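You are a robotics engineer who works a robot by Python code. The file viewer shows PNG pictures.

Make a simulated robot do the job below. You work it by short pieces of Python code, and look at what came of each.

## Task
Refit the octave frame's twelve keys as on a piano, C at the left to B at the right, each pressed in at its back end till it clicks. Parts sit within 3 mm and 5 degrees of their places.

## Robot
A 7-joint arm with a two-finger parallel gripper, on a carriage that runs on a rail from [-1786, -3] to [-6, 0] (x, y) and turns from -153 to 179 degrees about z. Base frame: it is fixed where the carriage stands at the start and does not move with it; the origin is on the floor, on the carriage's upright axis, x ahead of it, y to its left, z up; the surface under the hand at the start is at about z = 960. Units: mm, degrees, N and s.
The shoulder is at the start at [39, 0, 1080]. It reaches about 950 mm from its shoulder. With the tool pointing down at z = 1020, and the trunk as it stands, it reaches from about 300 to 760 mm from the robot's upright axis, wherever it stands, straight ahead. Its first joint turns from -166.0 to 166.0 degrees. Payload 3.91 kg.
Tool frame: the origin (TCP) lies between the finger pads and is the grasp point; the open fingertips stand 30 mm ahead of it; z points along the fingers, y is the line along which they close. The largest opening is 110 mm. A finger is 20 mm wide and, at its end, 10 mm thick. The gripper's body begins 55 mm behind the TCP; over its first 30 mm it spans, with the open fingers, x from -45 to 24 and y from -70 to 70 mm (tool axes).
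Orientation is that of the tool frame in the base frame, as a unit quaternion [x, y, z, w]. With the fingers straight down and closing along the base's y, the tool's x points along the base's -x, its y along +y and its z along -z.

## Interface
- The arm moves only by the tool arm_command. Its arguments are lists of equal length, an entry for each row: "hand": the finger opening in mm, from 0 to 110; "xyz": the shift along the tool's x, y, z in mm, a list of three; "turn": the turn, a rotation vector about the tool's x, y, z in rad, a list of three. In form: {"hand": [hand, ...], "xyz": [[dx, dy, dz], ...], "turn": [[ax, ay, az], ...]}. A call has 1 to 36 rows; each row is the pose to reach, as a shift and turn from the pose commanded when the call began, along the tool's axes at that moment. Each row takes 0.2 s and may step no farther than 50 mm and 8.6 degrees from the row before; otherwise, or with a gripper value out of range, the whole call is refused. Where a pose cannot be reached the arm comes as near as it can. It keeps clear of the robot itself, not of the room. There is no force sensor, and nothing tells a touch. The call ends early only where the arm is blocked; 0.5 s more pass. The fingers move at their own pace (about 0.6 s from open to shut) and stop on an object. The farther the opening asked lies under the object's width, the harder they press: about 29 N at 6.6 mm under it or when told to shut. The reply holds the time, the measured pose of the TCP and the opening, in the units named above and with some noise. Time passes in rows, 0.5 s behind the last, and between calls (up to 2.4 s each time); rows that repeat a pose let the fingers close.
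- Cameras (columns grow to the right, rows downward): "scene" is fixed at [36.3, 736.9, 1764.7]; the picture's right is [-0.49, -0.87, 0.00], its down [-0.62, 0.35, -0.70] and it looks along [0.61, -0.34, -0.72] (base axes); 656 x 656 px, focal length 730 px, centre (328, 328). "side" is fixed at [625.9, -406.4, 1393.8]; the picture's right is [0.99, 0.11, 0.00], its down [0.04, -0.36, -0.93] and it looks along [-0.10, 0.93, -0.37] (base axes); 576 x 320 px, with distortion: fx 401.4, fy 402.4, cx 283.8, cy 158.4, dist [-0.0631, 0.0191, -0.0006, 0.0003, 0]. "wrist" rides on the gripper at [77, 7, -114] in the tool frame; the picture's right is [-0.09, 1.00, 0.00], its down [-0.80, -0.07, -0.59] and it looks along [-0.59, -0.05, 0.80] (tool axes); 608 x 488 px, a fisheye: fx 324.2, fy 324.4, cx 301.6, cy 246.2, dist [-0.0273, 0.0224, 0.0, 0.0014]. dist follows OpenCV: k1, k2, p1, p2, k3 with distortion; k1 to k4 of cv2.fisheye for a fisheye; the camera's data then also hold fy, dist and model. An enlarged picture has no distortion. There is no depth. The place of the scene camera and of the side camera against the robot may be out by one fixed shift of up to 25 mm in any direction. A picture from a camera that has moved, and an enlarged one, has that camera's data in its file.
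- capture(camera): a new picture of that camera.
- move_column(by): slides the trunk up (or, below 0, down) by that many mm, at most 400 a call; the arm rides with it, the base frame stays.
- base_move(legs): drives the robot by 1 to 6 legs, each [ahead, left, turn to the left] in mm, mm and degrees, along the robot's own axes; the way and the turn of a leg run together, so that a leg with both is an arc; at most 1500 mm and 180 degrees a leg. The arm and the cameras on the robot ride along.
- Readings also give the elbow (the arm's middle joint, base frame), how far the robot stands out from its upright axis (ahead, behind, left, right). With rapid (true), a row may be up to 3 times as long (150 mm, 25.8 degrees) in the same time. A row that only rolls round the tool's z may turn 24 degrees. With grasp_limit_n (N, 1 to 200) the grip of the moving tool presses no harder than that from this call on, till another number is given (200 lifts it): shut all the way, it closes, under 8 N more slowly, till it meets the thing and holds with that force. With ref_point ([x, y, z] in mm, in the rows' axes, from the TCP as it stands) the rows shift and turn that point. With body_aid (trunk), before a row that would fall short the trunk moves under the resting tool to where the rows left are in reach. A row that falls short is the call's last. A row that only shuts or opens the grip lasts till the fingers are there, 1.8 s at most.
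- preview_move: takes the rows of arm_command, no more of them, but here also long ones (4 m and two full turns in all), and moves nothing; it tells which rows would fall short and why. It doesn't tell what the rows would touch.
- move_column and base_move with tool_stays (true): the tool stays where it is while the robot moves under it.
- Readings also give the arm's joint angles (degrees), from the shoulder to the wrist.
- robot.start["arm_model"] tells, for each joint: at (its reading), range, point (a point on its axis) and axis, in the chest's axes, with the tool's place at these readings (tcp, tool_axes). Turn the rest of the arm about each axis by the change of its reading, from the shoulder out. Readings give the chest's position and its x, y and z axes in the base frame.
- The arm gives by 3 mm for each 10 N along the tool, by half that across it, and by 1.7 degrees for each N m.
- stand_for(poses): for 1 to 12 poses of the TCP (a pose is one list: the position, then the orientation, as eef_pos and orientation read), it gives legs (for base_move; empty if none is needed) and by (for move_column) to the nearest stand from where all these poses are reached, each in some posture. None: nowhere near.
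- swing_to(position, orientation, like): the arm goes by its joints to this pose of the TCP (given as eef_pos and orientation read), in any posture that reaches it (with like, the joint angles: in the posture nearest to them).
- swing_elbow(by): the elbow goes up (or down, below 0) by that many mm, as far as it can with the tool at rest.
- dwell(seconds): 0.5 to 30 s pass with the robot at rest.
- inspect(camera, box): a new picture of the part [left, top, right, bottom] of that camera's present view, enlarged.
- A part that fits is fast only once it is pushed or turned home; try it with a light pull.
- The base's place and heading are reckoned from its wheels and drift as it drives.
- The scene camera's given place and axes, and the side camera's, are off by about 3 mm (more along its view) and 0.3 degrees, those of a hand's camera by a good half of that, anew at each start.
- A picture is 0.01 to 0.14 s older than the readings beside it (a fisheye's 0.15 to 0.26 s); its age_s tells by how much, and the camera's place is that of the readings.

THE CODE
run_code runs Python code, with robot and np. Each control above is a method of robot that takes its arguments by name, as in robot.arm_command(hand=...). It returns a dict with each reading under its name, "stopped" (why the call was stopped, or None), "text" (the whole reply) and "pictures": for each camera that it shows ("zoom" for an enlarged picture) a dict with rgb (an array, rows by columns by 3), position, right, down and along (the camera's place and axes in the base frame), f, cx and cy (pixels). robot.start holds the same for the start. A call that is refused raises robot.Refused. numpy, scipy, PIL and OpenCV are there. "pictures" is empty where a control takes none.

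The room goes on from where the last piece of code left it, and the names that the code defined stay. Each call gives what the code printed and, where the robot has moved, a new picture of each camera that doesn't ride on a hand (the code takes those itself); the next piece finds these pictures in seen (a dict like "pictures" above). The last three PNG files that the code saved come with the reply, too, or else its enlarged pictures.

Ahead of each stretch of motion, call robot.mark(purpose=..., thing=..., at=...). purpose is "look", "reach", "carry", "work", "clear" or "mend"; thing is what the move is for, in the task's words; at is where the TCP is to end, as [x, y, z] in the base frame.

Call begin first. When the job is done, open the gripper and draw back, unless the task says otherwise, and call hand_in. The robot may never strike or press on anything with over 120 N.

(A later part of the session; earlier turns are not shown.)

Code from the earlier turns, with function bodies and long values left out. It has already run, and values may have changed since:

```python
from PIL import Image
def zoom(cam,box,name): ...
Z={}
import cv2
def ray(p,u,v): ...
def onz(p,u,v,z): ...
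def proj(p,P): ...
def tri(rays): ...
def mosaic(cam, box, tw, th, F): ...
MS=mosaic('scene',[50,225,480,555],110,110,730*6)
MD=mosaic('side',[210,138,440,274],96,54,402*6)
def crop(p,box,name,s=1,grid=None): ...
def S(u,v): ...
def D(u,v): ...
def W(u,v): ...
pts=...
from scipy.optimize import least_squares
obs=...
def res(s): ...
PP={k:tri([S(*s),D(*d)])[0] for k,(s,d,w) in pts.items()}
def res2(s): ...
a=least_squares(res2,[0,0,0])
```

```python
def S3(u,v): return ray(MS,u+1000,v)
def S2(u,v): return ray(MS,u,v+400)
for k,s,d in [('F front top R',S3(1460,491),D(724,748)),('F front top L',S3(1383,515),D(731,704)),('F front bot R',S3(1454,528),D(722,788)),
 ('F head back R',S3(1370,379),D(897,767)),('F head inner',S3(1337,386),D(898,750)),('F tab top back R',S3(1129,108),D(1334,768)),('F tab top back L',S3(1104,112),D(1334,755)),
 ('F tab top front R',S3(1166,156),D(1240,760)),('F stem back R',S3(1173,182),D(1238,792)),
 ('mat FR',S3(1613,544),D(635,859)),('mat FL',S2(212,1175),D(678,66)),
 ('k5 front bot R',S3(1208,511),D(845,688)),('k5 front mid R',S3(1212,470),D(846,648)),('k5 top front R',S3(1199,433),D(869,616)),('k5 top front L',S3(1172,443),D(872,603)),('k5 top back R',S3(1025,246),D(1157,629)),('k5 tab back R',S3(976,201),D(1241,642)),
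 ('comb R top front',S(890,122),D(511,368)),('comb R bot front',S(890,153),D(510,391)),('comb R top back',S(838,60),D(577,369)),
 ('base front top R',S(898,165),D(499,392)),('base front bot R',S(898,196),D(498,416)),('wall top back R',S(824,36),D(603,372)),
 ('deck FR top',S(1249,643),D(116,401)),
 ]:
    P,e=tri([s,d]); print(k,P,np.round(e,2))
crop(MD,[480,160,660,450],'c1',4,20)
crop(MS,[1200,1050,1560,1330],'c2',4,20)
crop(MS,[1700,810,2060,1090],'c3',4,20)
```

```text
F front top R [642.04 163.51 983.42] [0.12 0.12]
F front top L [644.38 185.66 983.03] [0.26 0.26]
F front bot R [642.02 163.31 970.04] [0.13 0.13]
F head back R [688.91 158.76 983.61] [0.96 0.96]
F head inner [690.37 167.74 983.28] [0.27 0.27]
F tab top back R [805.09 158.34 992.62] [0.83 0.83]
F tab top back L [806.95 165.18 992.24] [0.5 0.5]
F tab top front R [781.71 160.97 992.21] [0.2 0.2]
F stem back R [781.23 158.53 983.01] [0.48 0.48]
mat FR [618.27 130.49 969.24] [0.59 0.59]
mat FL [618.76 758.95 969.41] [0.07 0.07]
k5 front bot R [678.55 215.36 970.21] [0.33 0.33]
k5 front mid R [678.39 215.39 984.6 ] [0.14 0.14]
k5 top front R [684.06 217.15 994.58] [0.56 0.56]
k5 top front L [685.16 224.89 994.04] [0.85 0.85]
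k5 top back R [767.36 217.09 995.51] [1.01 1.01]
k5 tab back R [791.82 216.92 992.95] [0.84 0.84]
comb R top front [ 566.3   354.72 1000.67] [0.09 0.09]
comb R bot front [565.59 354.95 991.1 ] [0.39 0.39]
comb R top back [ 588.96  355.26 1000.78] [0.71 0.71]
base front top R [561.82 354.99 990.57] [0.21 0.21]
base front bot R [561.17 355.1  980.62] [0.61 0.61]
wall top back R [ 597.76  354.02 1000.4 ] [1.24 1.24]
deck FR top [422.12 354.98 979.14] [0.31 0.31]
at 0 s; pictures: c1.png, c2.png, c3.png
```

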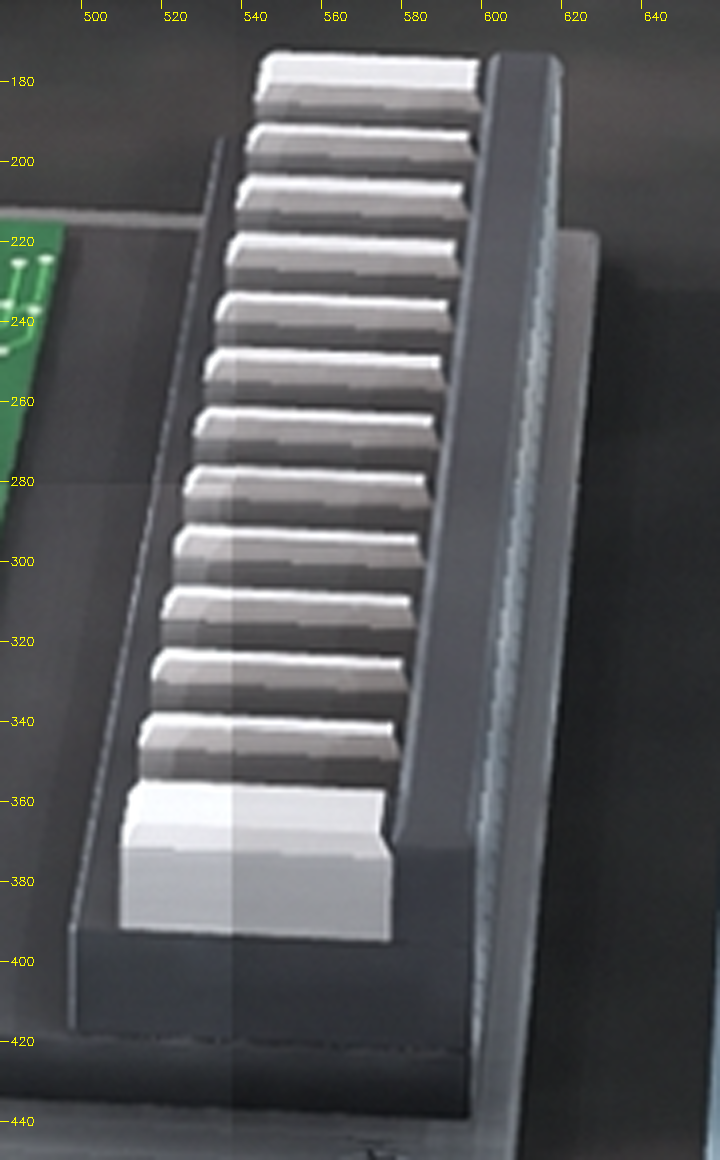

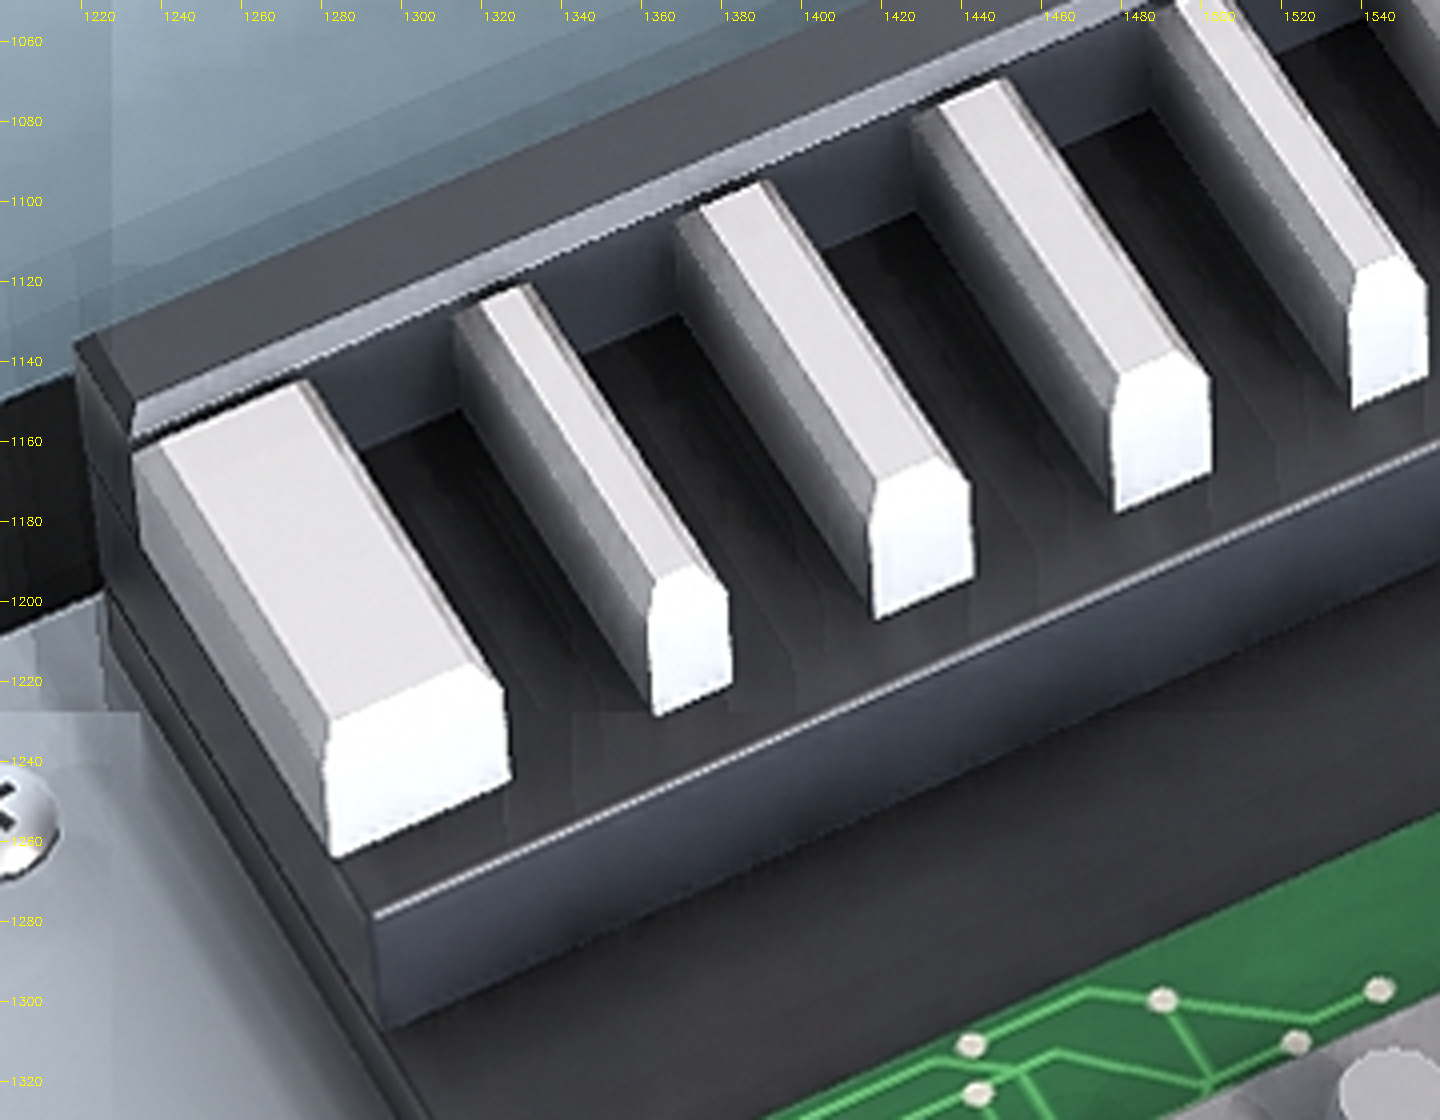

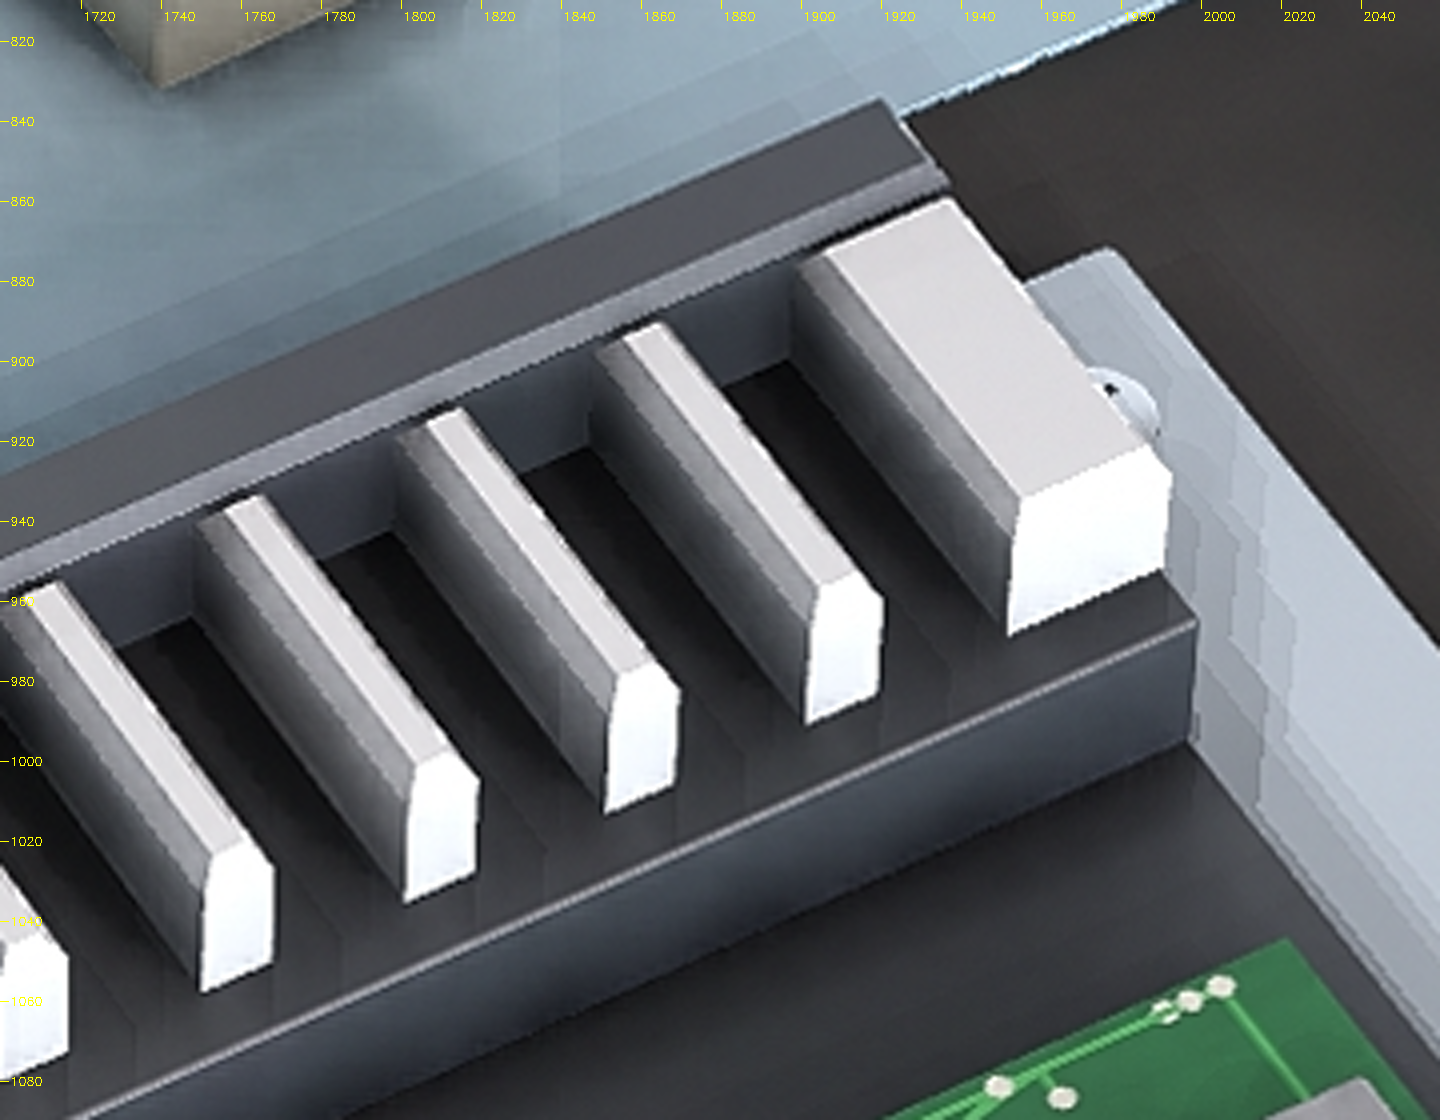

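```python
def ortho(p,z,x0,x1,y0,y1,s,name=None,grid=10,shift=(0,0,0)):
    # picture: up = +x, left = +y
    xs=np.arange(x1,x0,-1/s); ys=np.arange(y1,y0,-1/s)
    X,Y=np.meshgrid(xs,ys,indexing='ij')
    P=np.stack([X,Y,np.full_like(X,z)],-1).reshape(-1,3)-np.array(shift)
    uv=proj(p,P).reshape(X.shape+(2,)).astype(np.float32)
    im=cv2.remap(p['rgb'],uv[...,0],uv[...,1],cv2.INTER_CUBIC)
    if name:
        o=im.copy()
        if grid:
            for x in np.arange(np.ceil(x0/grid)*grid,x1,grid):
                r=int(round((x1-x)*s)); cv2.line(o,(0,r),(8,r),(255,255,0),1); cv2.putText(o,'%d'%x,(10,r+4),0,.4,(255,255,0),1)
            for y in np.arange(np.ceil(y0/grid)*grid,y1,grid):
                c=int(round((y1-y)*s)); cv2.line(o,(c,0),(c,8),(255,255,0),1); cv2.putText(o,'%d'%y,(c-12,20),0,.4,(255,255,0),1)
        Image.fromarray(o).save(name+'.png')
    return im
# tooth front faces: rectify on plane x=565.6
def orthox(p,x,y0,y1,z0,z1,s):
    ys=np.arange(y1,y0,-1/s); zs=np.arange(z1,z0,-1/s)
    Zz,Y=np.meshgrid(zs,ys,indexing='ij')
    P=np.stack([np.full_like(Y,x),Y,Zz],-1).reshape(-1,3)
    uv=proj(p,P).reshape(Y.shape+(2,)).astype(np.float32)
    return cv2.remap(p['rgb'],uv[...,0],uv[...,1],cv2.INTER_CUBIC),ys,zs
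im,ys,zs=orthox(MS,565.6,345,545,975,1010,8)
Image.fromarray(im).save('c1.png')
g=im.astype(float).min(2)
row=g[np.argmin(abs(zs-993.5))]
m=row>190
ed=ys[1:][m[1:]!=m[:-1]]+1/16
print(ed)
teeth=ed.reshape(-1,2); 
for t in teeth:
    c=g[:,np.argmin(abs(ys-t.mean()))]; zz=zs[c>235]; print(t,t[0]-t[1],zz.min(),zz.max())
slots=(teeth[:-1,1]+teeth[1:,0])/2; print('slot c',slots,'w',teeth[:-1,1]-teeth[1:,0], np.diff(slots))
_=ortho(MS,983.3,600,830,130,460,4,'c2')
_=ortho(MS,983.3,450,830,440,770,4,'c3')
```

```text
[534.94 524.31 515.56 510.69 502.06 496.06 487.19 481.31 472.44 467.81 459.06 453.94 445.06 440.44 431.56 427.19 418.31 413.94 405.06 400.69 391.81
 387.44 378.69 373.94 365.19 354.56 347.69 347.44 345.81 345.44]
[534.94 524.31] 10.625 991.875 1003.5
[515.56 510.69] 4.875 991.75 1003.375
[502.06 496.06] 6.0 991.875 1003.375
[487.19 481.31] 5.875 991.75 1003.125
[472.44 467.81] 4.625 991.75 1003.0
[459.06 453.94] 5.125 991.625 1006.375
[445.06 440.44] 4.625 991.5 1003.125
[431.56 427.19] 4.375 991.5 1003.0
[418.31 413.94] 4.375 991.625 1004.25
[405.06 400.69] 4.375 991.5 1004.25
[391.81 387.44] 4.375 991.5 1003.0
[378.69 373.94] 4.75 991.5 1003.0
[365.19 354.56] 10.625 991.375 1010.0
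Traceback (most recent call last):
  File "code12", line 33, in <module>
    c=g[:,np.argmin(abs(ys-t.mean()))]; zz=zs[c>235]; print(t,t[0]-t[1],zz.min(),zz.max())
                                                                        ~~~~~~^^
ValueError: zero-size array to reduction operation minimum which has no identity
at 0 s; pictures: c1.png
```

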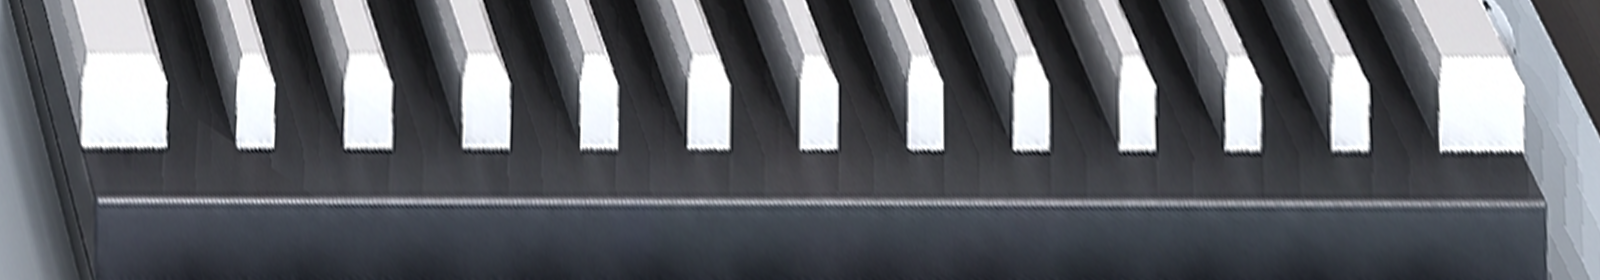

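```python
teeth=teeth[:13]
slots=(teeth[:-1,1]+teeth[1:,0])/2; print('slot c',slots,'w',teeth[:-1,1]-teeth[1:,0], np.diff(slots))
_=ortho(MS,983.3,600,830,130,460,4,'c2')
_=ortho(MS,983.3,450,830,440,770,4,'c3')
```

```text
slot c [519.94 506.38 491.62 476.88 463.44 449.5  436.   422.75 409.5  396.25 383.06 369.56] w [8.75 8.62 8.88 8.88 8.75 8.88 8.88 8.88 8.88 8.88 8.75 8.75] [-13.56 -14.75 -14.75 -13.44 -13.94 -13.5  -13.25 -13.25 -13.25 -13.19 -13.5 ]
at 0 s; pictures: c2.png, c3.png
```

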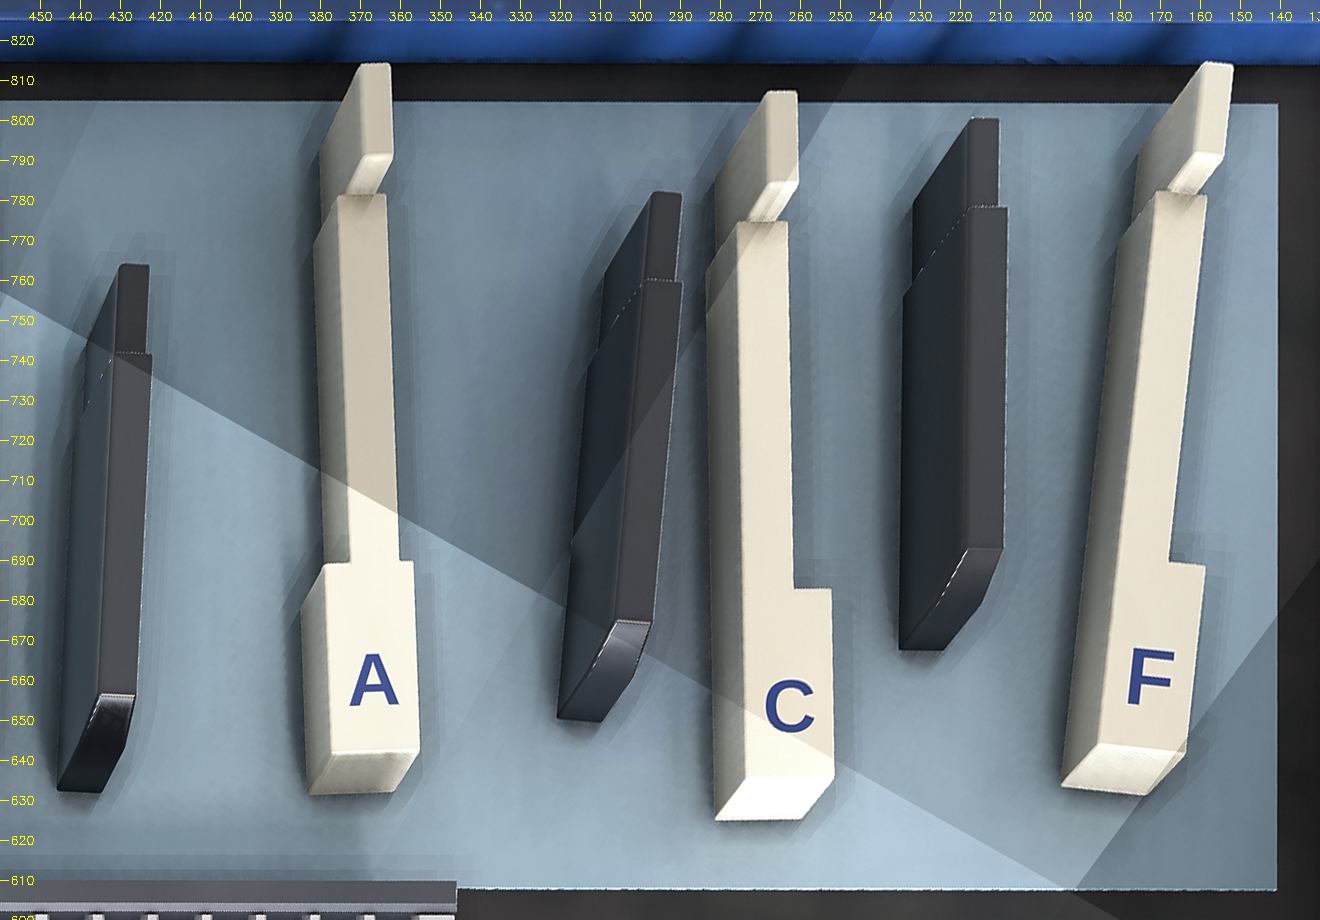

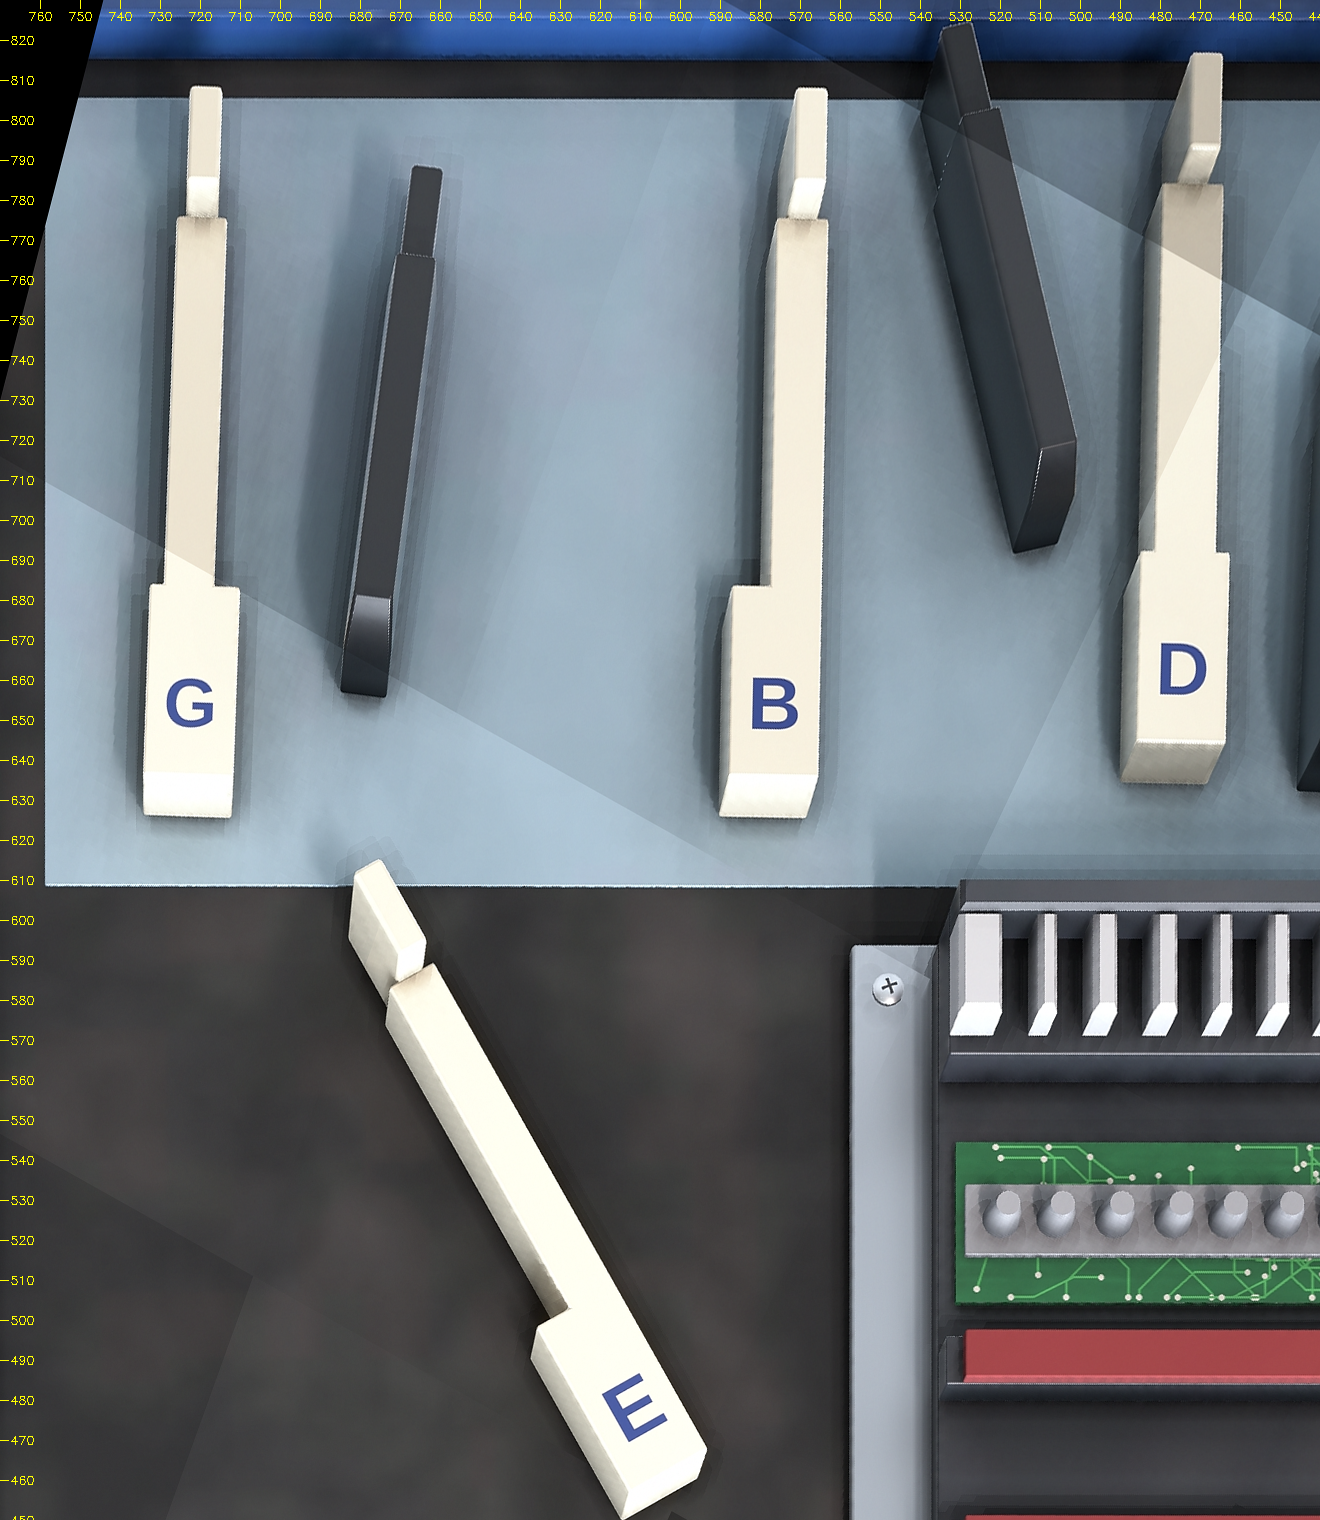

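```python
from scipy.spatial.transform import Rotation as R
down=[0,1,0,0]
for nm,P in [('slotC',[572,526,1040]),('slotB',[572,376,1040]),('F',[720,180,995]),('A',[720,375,995]),('B',[700,575,995]),('G',[660,728,995]),('E',[530,650,995])]:
    try:
        r=robot.stand_for(poses=[P+down]); print(nm,r['text'])
    except Exception as e: print(nm,'refused',e)
Image.fromarray(robot.start['pictures']['side']['rgb']).resize((1152,640),Image.BICUBIC).save('c1.png')
```

```text
slotC legs: None
by: None
slotB legs: []
by: 0.0
F legs: None
by: None
A legs: None
by: None
B legs: None
by: None
G legs: None
by: None
E legs: None
by: None
at 0 s; pictures: scene, side, c1.png
```

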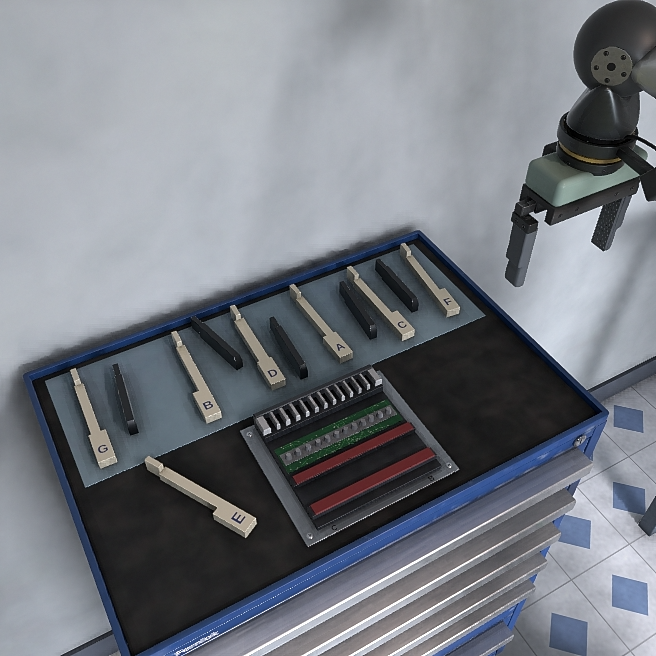

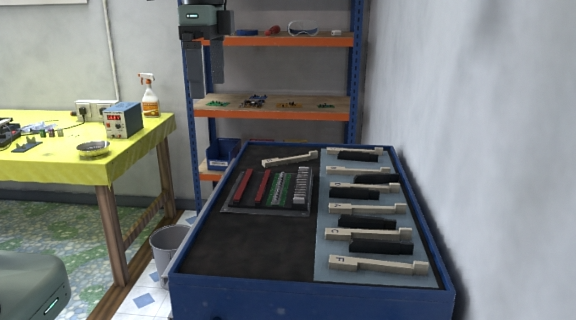

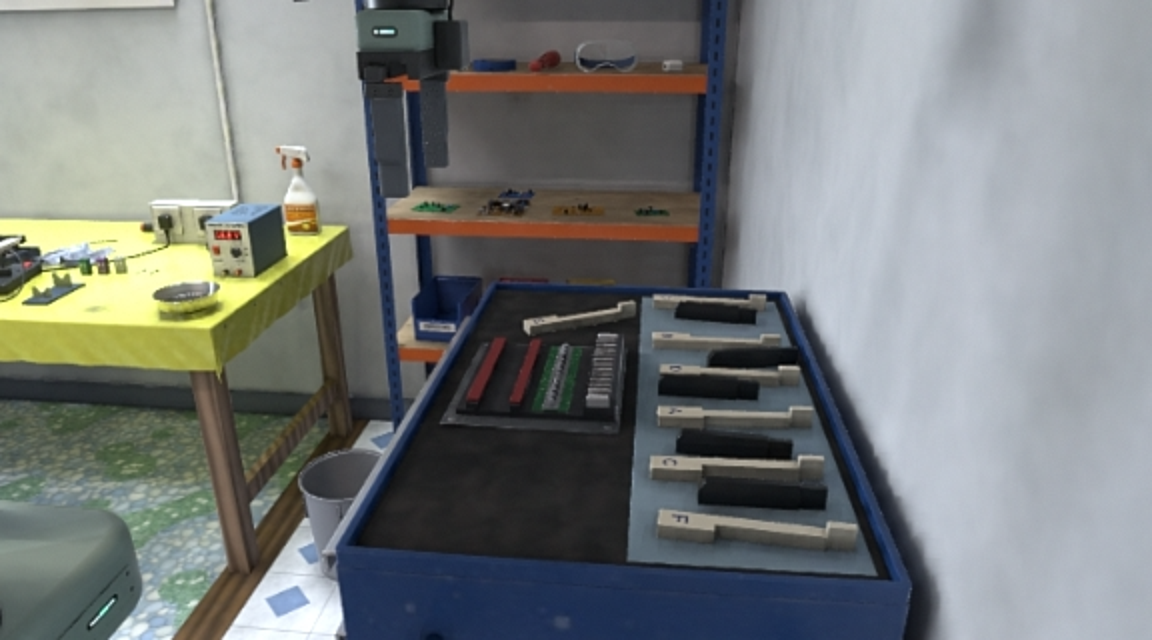

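```python
AM=robot.start['arm_model']
q0=np.array(AM['at']); PT=np.array(AM['point']); AX=np.array(AM['axis']); AX/=np.linalg.norm(AX,axis=1)[:,None]
RNG=np.array(AM['range'])
def fk(q,full=False):
    Rm=np.eye(3); t=np.zeros(3); pts=[]
    for i in range(7):
        pts.append(Rm@PT[i]+t)
        Ri=R.from_rotvec(AX[i]*np.radians(q[i]-q0[i])).as_matrix()
        t=Rm@(PT[i]-Ri@PT[i])+t; Rm=Rm@Ri
    p=Rm@np.array(AM['tcp'])+t; Rt=Rm@np.array(AM['tool_axes']).T
    return (p,Rt,pts) if full else (p,Rt)
for q4 in [2,5,10,15,20,30]:
    q=q0.copy(); q[3]=q4; p,Rt,pp=fk(q,True); print(q4,np.linalg.norm(pp[5]-pp[1]))
r=robot.capture(camera='side'); print(r['text'])
r=robot.capture(camera='side'); print(r['text'])
Z['s_h']=zoom('scene',[470,0,656,186],'c1')
Z['d_h']=zoom('side',[110,0,290,100],'c2')
Z['d_b']=zoom('side',[0,220,180,320],'c3')
```

```text
2 741.22565903844
5 742.6123424503187
10 743.7929899393517
15 743.5588047461049
20 741.9102336202577
30 734.3852058568723
taken
taken
at 0 s; pictures: c1.png, c2.png, c3.png
```

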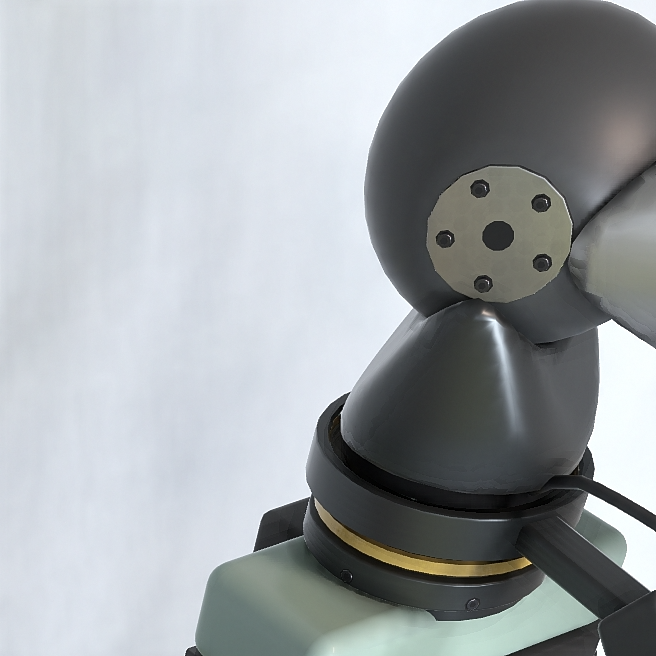

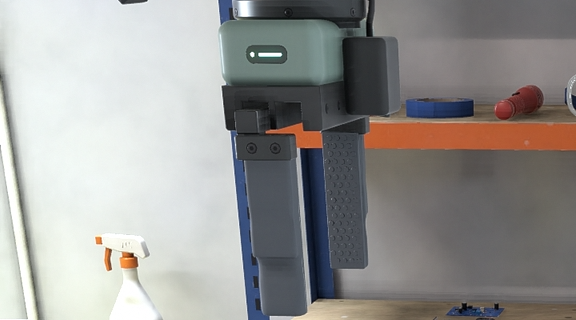

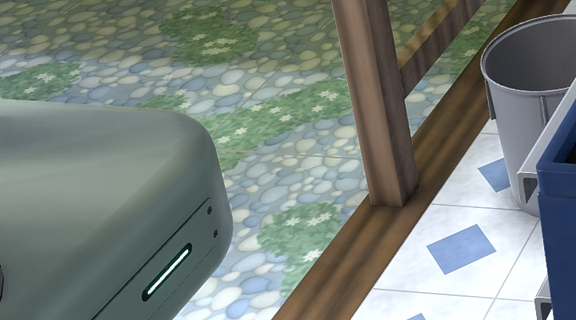

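```python
R0=R.from_quat([0,1,0,0])
cur={'p':np.array(robot.start['eef_pos'],float),'R':R0}
def ori(az,tilt,flip=True):
    # fingers lean forward by tilt (deg from vertical) towards azimuth az; flip: camera on the far (upper) side
    r=R.from_euler('z',az,degrees=True)*R.from_euler('y',-tilt,degrees=True)*R0
    return r*R.from_euler('z',180,degrees=True) if flip else r
def rows(poses):
    xyz=[];turn=[];hand=[]
    for p,r,h in poses:
        xyz.append([float(a) for a in cur['R'].inv().apply(np.array(p)-cur['p'])]); turn.append([float(a) for a in (cur['R'].inv()*r).as_rotvec()]); hand.append(float(h))
    return dict(hand=hand,xyz=xyz,turn=turn)
print(ori(0,30).as_matrix())
for L in [725,730,735,738,741,743]:
    az=np.radians(20); r=ori(20,45,False)
    w=np.array([39,0,1080])+np.array([np.cos(az),np.sin(az),0])*np.sqrt(L*L-60**2)+[0,0,60]
    p=w+r.apply([0,0,205])
    t=robot.preview_move(**rows([(p,r,110)])); print(L,p,t['text'])
```

```text
[[ 0.87  0.    0.5 ]
 [ 0.   -1.    0.  ]
 [ 0.5   0.   -0.87]]
725 [854.16 296.69 995.04] every row is in reach
730 [858.87 298.41 995.04] every row is in reach
735 [863.58 300.12 995.04] every row is in reach
738 [866.41 301.15 995.04] every row is in reach
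741 [869.24 302.18 995.04] every row is in reach
743 [871.13 302.87 995.04] every row is in reach
at 0 s; pictures: scene, side
```

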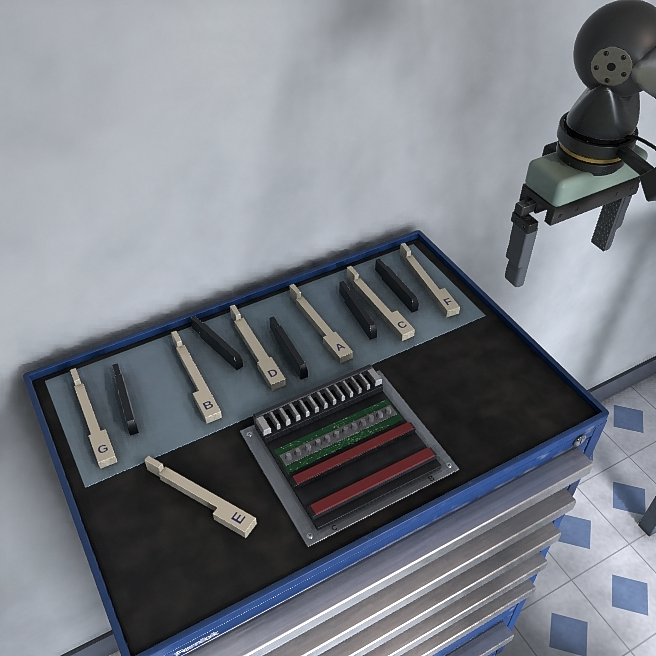

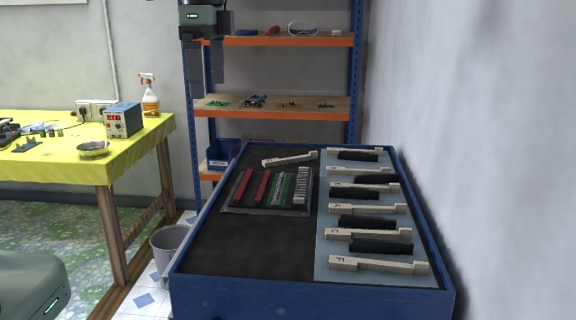

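```python
for L in [745,748,752,760,780,820]:
    az=np.radians(20); r=ori(20,45,False)
    w=np.array([39,0,1080])+np.array([np.cos(az),np.sin(az),0])*np.sqrt(L*L-60**2)+[0,0,60]
    p=w+r.apply([0,0,205])
    t=robot.preview_move(**rows([(p,r,110)])); print(L,p,t['text'])
from scipy.spatial.transform import Slerp
def tcp_from_tip(tip,r): return np.array(tip,float)-r.apply([0,0,30])
# roll either way
for sgn in (1,-1):
    ps=[(cur['p']+[0,60*k,-20*k],R.from_euler('z',sgn*60*k,degrees=True)*R0,60) for k in (1,2,3)]
    ps.append((tcp_from_tip([540,650,1000],ori(28,30)),ori(28,30),40))
    ps.append((tcp_from_tip([520,480,1020],ori(0,30)),ori(0,30),40))
    ps.append((tcp_from_tip([710,175,1020],ori(0,15)),ori(0,15),40))
    try: print(sgn,robot.preview_move(**rows(ps))['text'])
    except Exception as e: print(sgn,e)
```

```text
745 [873.01 303.56 995.04] every row is in reach
748 [875.84 304.58 995.04] would fall short: row 1 (row 1: the arm is stretched; short by 4.0 mm and 0.0 degrees; no clear posture reaches the last pose from here; with body_aid the robot looks for a place from which the rows are in reach)
752 [879.61 305.96 995.04] would fall short: row 1 (row 1: the arm is stretched; short by 12.0 mm and 1.0 degrees; no clear posture reaches the last pose from here; with body_aid the robot looks for a place from which the rows are in reach)
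760 [887.15 308.7  995.04] would fall short: row 1 (row 1: the arm is stretched; short by 26.0 mm and 2.0 degrees; no clear posture reaches the last pose from here; with body_aid the robot looks for a place from which the rows are in reach)
780 [906.   315.56 995.04] would fall short: row 1 (row 1: the arm is stretched; short by 63.0 mm and 5.0 degrees; no clear posture reaches the last pose from here; with body_aid the robot looks for a place from which the rows are in reach)
820 [943.7  329.28 995.04] would fall short: row 1 (row 1: the arm is stretched; short by 135.0 mm and 11.0 degrees; no clear posture reaches the last pose from here; with body_aid the robot looks for a place from which the rows are in reach)
1 would fall short: row 4, 5, 6 (row 4: joint 7 at its end (1 is at the shoulder); short by 10.0 mm and 11.0 degrees; another posture of the arm reaches the last pose; with body_aid the robot looks for a place from which the rows are in reach)
-1 would fall short: row 3, 4, 5, 6 (row 3: joint 6, 7 at its end (1 is at the shoulder); short by 16.0 mm and 15.0 degrees; another posture of the arm reaches the last pose; with body_aid the robot looks for a place from which the rows are in reach)
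at 0 s; pictures: scene, side
```

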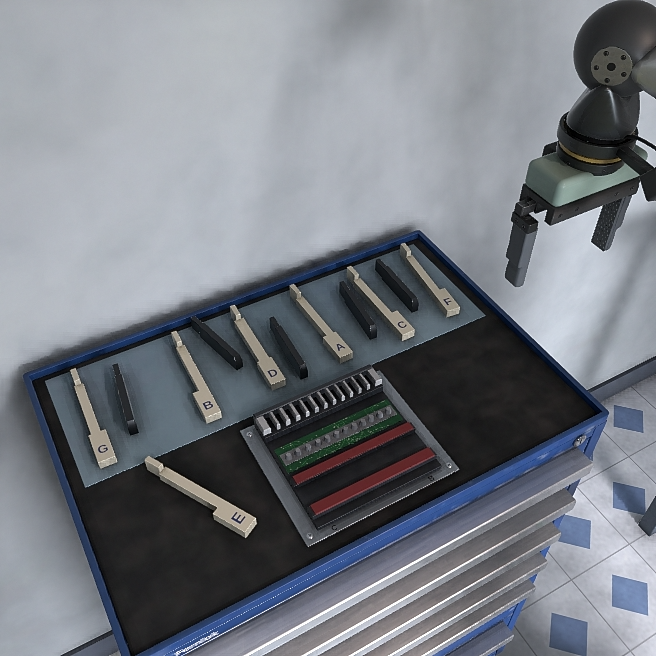

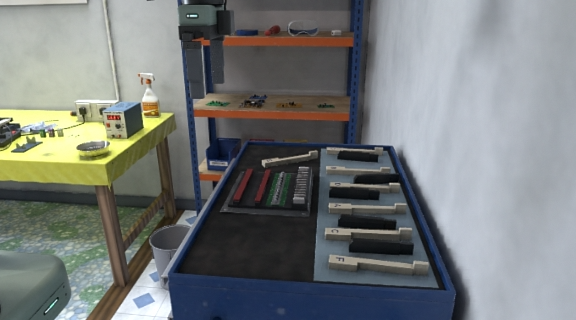

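```python
def ik(p,r,chest,head,qi,w3=0.02):
    Rc=R.from_euler('z',head,degrees=True)
    pl=Rc.inv().apply(np.array(p)-chest); Rl=(Rc.inv()*r).as_matrix()
    def f(q):
        a,b=fk(q); return np.r_[a-pl,200*R.from_matrix(b@Rl.T).as_rotvec(),w3*q[2]]
    s=least_squares(f,qi); return s.x,np.linalg.norm(s.fun[:6])
chest=np.array([-1.2,-0.4,1130.])
plan=[('E',[535,648,965],28,25),('slotE',[490,470,987],0,25),('D',[710,480,965],0,35),('C',[710,275,965],0,25),('B',[654,582,965],0,45),('slotB',[440,380,987],0,45),('k1',[662,688,963],28,58),('G',[655,690,963],28,60),('F',[709,175,968],-5,10),('k5',[720,226,976],0,15),('k2',[740,525,976],12,45),('pressC',[572,526,1006],0,15),('pressB',[572,376,1006],0,0)]
for nm,tip,az,tl in plan:
    out=nm.ljust(7)
    for flip in (False,True):
        r=ori(az,tl,flip); q,e=ik(tcp_from_tip(tip,r),r,chest,42,[0,60,0,40,0,60,-150 if flip else 30])
        out+=' | '+str(np.round(q).astype(int))+' %.1f'%e
    print(out)
```

```text
E       | [-12  64   0  45 -14  49  33] 0.0 | [ -12   64    0   45  -14   49 -147] 0.0
slotE   | [ -9  39   0  90 -32  39  74] 0.0 | [  -9   39    0   90  -32   39 -106] 0.0
D       | [  2  65   0  46 -31  45  58] 0.0 | [   2   65    0   46  -31   45 -122] 0.0
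C       | [ 19  50   0  75 -17  34  36] 0.0 | [  19   49    0   75  -17   34 -144] 0.0
B       | [ -8  70   0  40 -47  48  76] 0.0 | [  -8   70    0   40  -47   48 -104] 0.0
slotB   | [-13  29   0 121 -89  36 134] 0.0 | [-13  29   0 121 -89  36 -46] 0.0
k1      | [ -9  77   0  33 -56  24  66] 0.0 | [  -9   77    0   33 -236  -24   67] 0.0
G       | [-10  75   0  38 -68  22  78] 0.0 | [ -10   75    0   38  -68   22 -102] 0.0
F       | [29 52  0 66 -4 53 21] 0.0 | [  29   52    0   66   -4   53 -159] 0.0
k5      | [24 52  0 65 -6 49 21] 0.0 | [  24   52    0   65   -6   49 -159] 0.0
k2      | [  2  69   0  41 -37  34  53] 0.0 | [   2   69    0   41  -37   34 -127] 0.0
pressC  | [ -4  57   0  50 -12  63  51] 0.0 | [  -4   57    0   50  -12   63 -129] 0.0
pressB  | [ 9 47  0 68  0 65 33] 0.0 | [   9   47    0   68    0   65 -147] 0.0
at 0 s; pictures: none, as the robot has not moved
```

```python
SH=np.array([-6.,6.,-8.4])
robot.mark(purpose='reach',thing='E key',at=[520,640,995])
r=robot.base_move(legs=[[0,0,42]],tool_stays=True)
print(r['text'])
```

```text
time_s: 6.2
eef_pos: [435.6, 228.7, 1277.4]
orientation: [0.01, 1.0, 0.0, 0.0]
width: 110.0
joint angles: [-1.1, 8.9, -17.9, 82.4, 2.7, 89.2, 25.3]
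elbow: [107.9, 79.6, 1450.4]
trunk travel left (down, up): [-525.0, 65.0]
robot x, y, heading: [-2.4, 0.4, 41.0]
stands out: [535.0, 1589.0, 1389.0, 223.0]
chest position: [-1.2, -0.4, 1080.8]
chest axes: [[0.7574, 0.6529, 0.0], [-0.6529, 0.7574, 0.0], [0.0, 0.0, 1.0]]
at 6 s; pictures: scene, side
```

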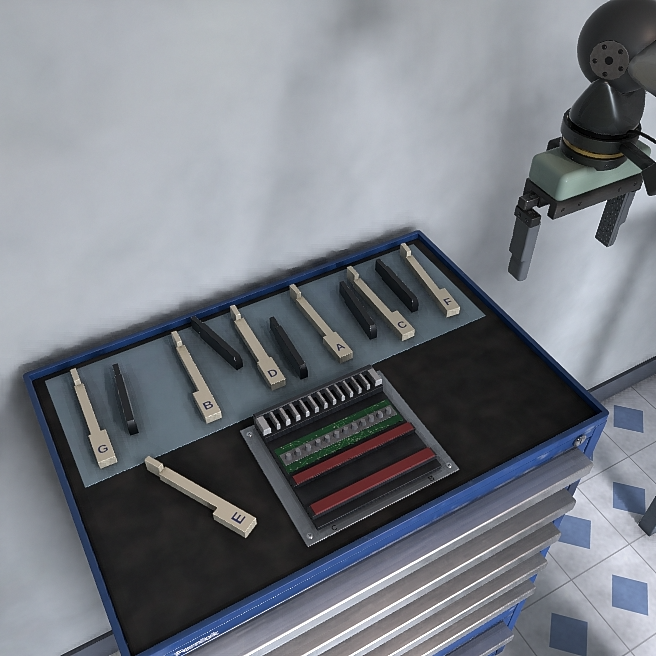

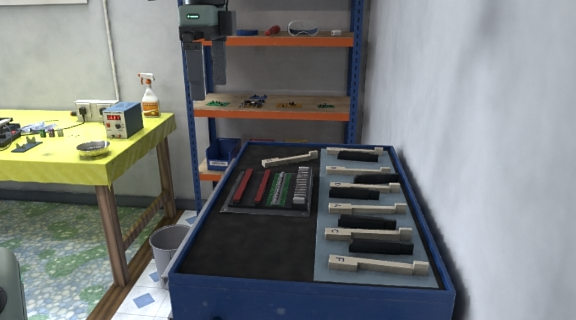

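```python
print(r['orientation'],r['eef_pos'])
w0=robot.start['pictures']['wrist']
def camR(p): return np.stack([p['right'],p['down'],p['along']],1)
for i in range(4):
    t=robot.capture(camera='wrist'); p=t['pictures']['wrist']; print(p['position'],np.round(camR(p).ravel()*1e4).astype(int),[k for k in t])
print(np.round(R0.inv().as_matrix()@camR(w0)*1e4))
print(R.from_matrix(camR(p)@camR(w0).T).as_rotvec(degrees=True))
q=np.array(r['joint angles']); a,b=fk(q); Rc=np.array(r['chest axes']).T
print(Rc@a+r['chest position'], R.from_matrix(Rc@b@R0.as_matrix().T).as_rotvec(degrees=True))
# black key tops
_=ortho(MS,995.5,640,820,190,460,5,'c1'); _=ortho(MS,995.5,640,830,480,700,5,'c2')
```

```text
[0.01, 1.0, 0.0, 0.0] [435.6, 228.7, 1277.4]
[ 359.7  238.4 1391. ] [ 1095  8000  5899  9940  -879  -653    -4  5936 -8048] ['stopped', 'text', 'taken', 'pictures']
[ 359.7  238.4 1391. ] [ 1095  8000  5899  9940  -879  -653    -4  5936 -8048] ['stopped', 'text', 'taken', 'pictures']
[ 359.7  238.4 1391. ] [ 1095  8000  5899  9940  -879  -653    -4  5936 -8048] ['stopped', 'text', 'taken', 'pictures']
[ 359.7  238.4 1391. ] [ 1095  8000  5899  9940  -879  -653    -4  5936 -8048] ['stopped', 'text', 'taken', 'pictures']
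[[ -876. -8008. -5925.]
 [ 9961.  -695.  -533.]
 [   15. -5949.  8038.]]
[ 0.07  0.09 -1.26]
[ 435.15  228.82 1277.95] [-0.05  0.06 -1.18]
at 6 s; pictures: c1.png, c2.png
```

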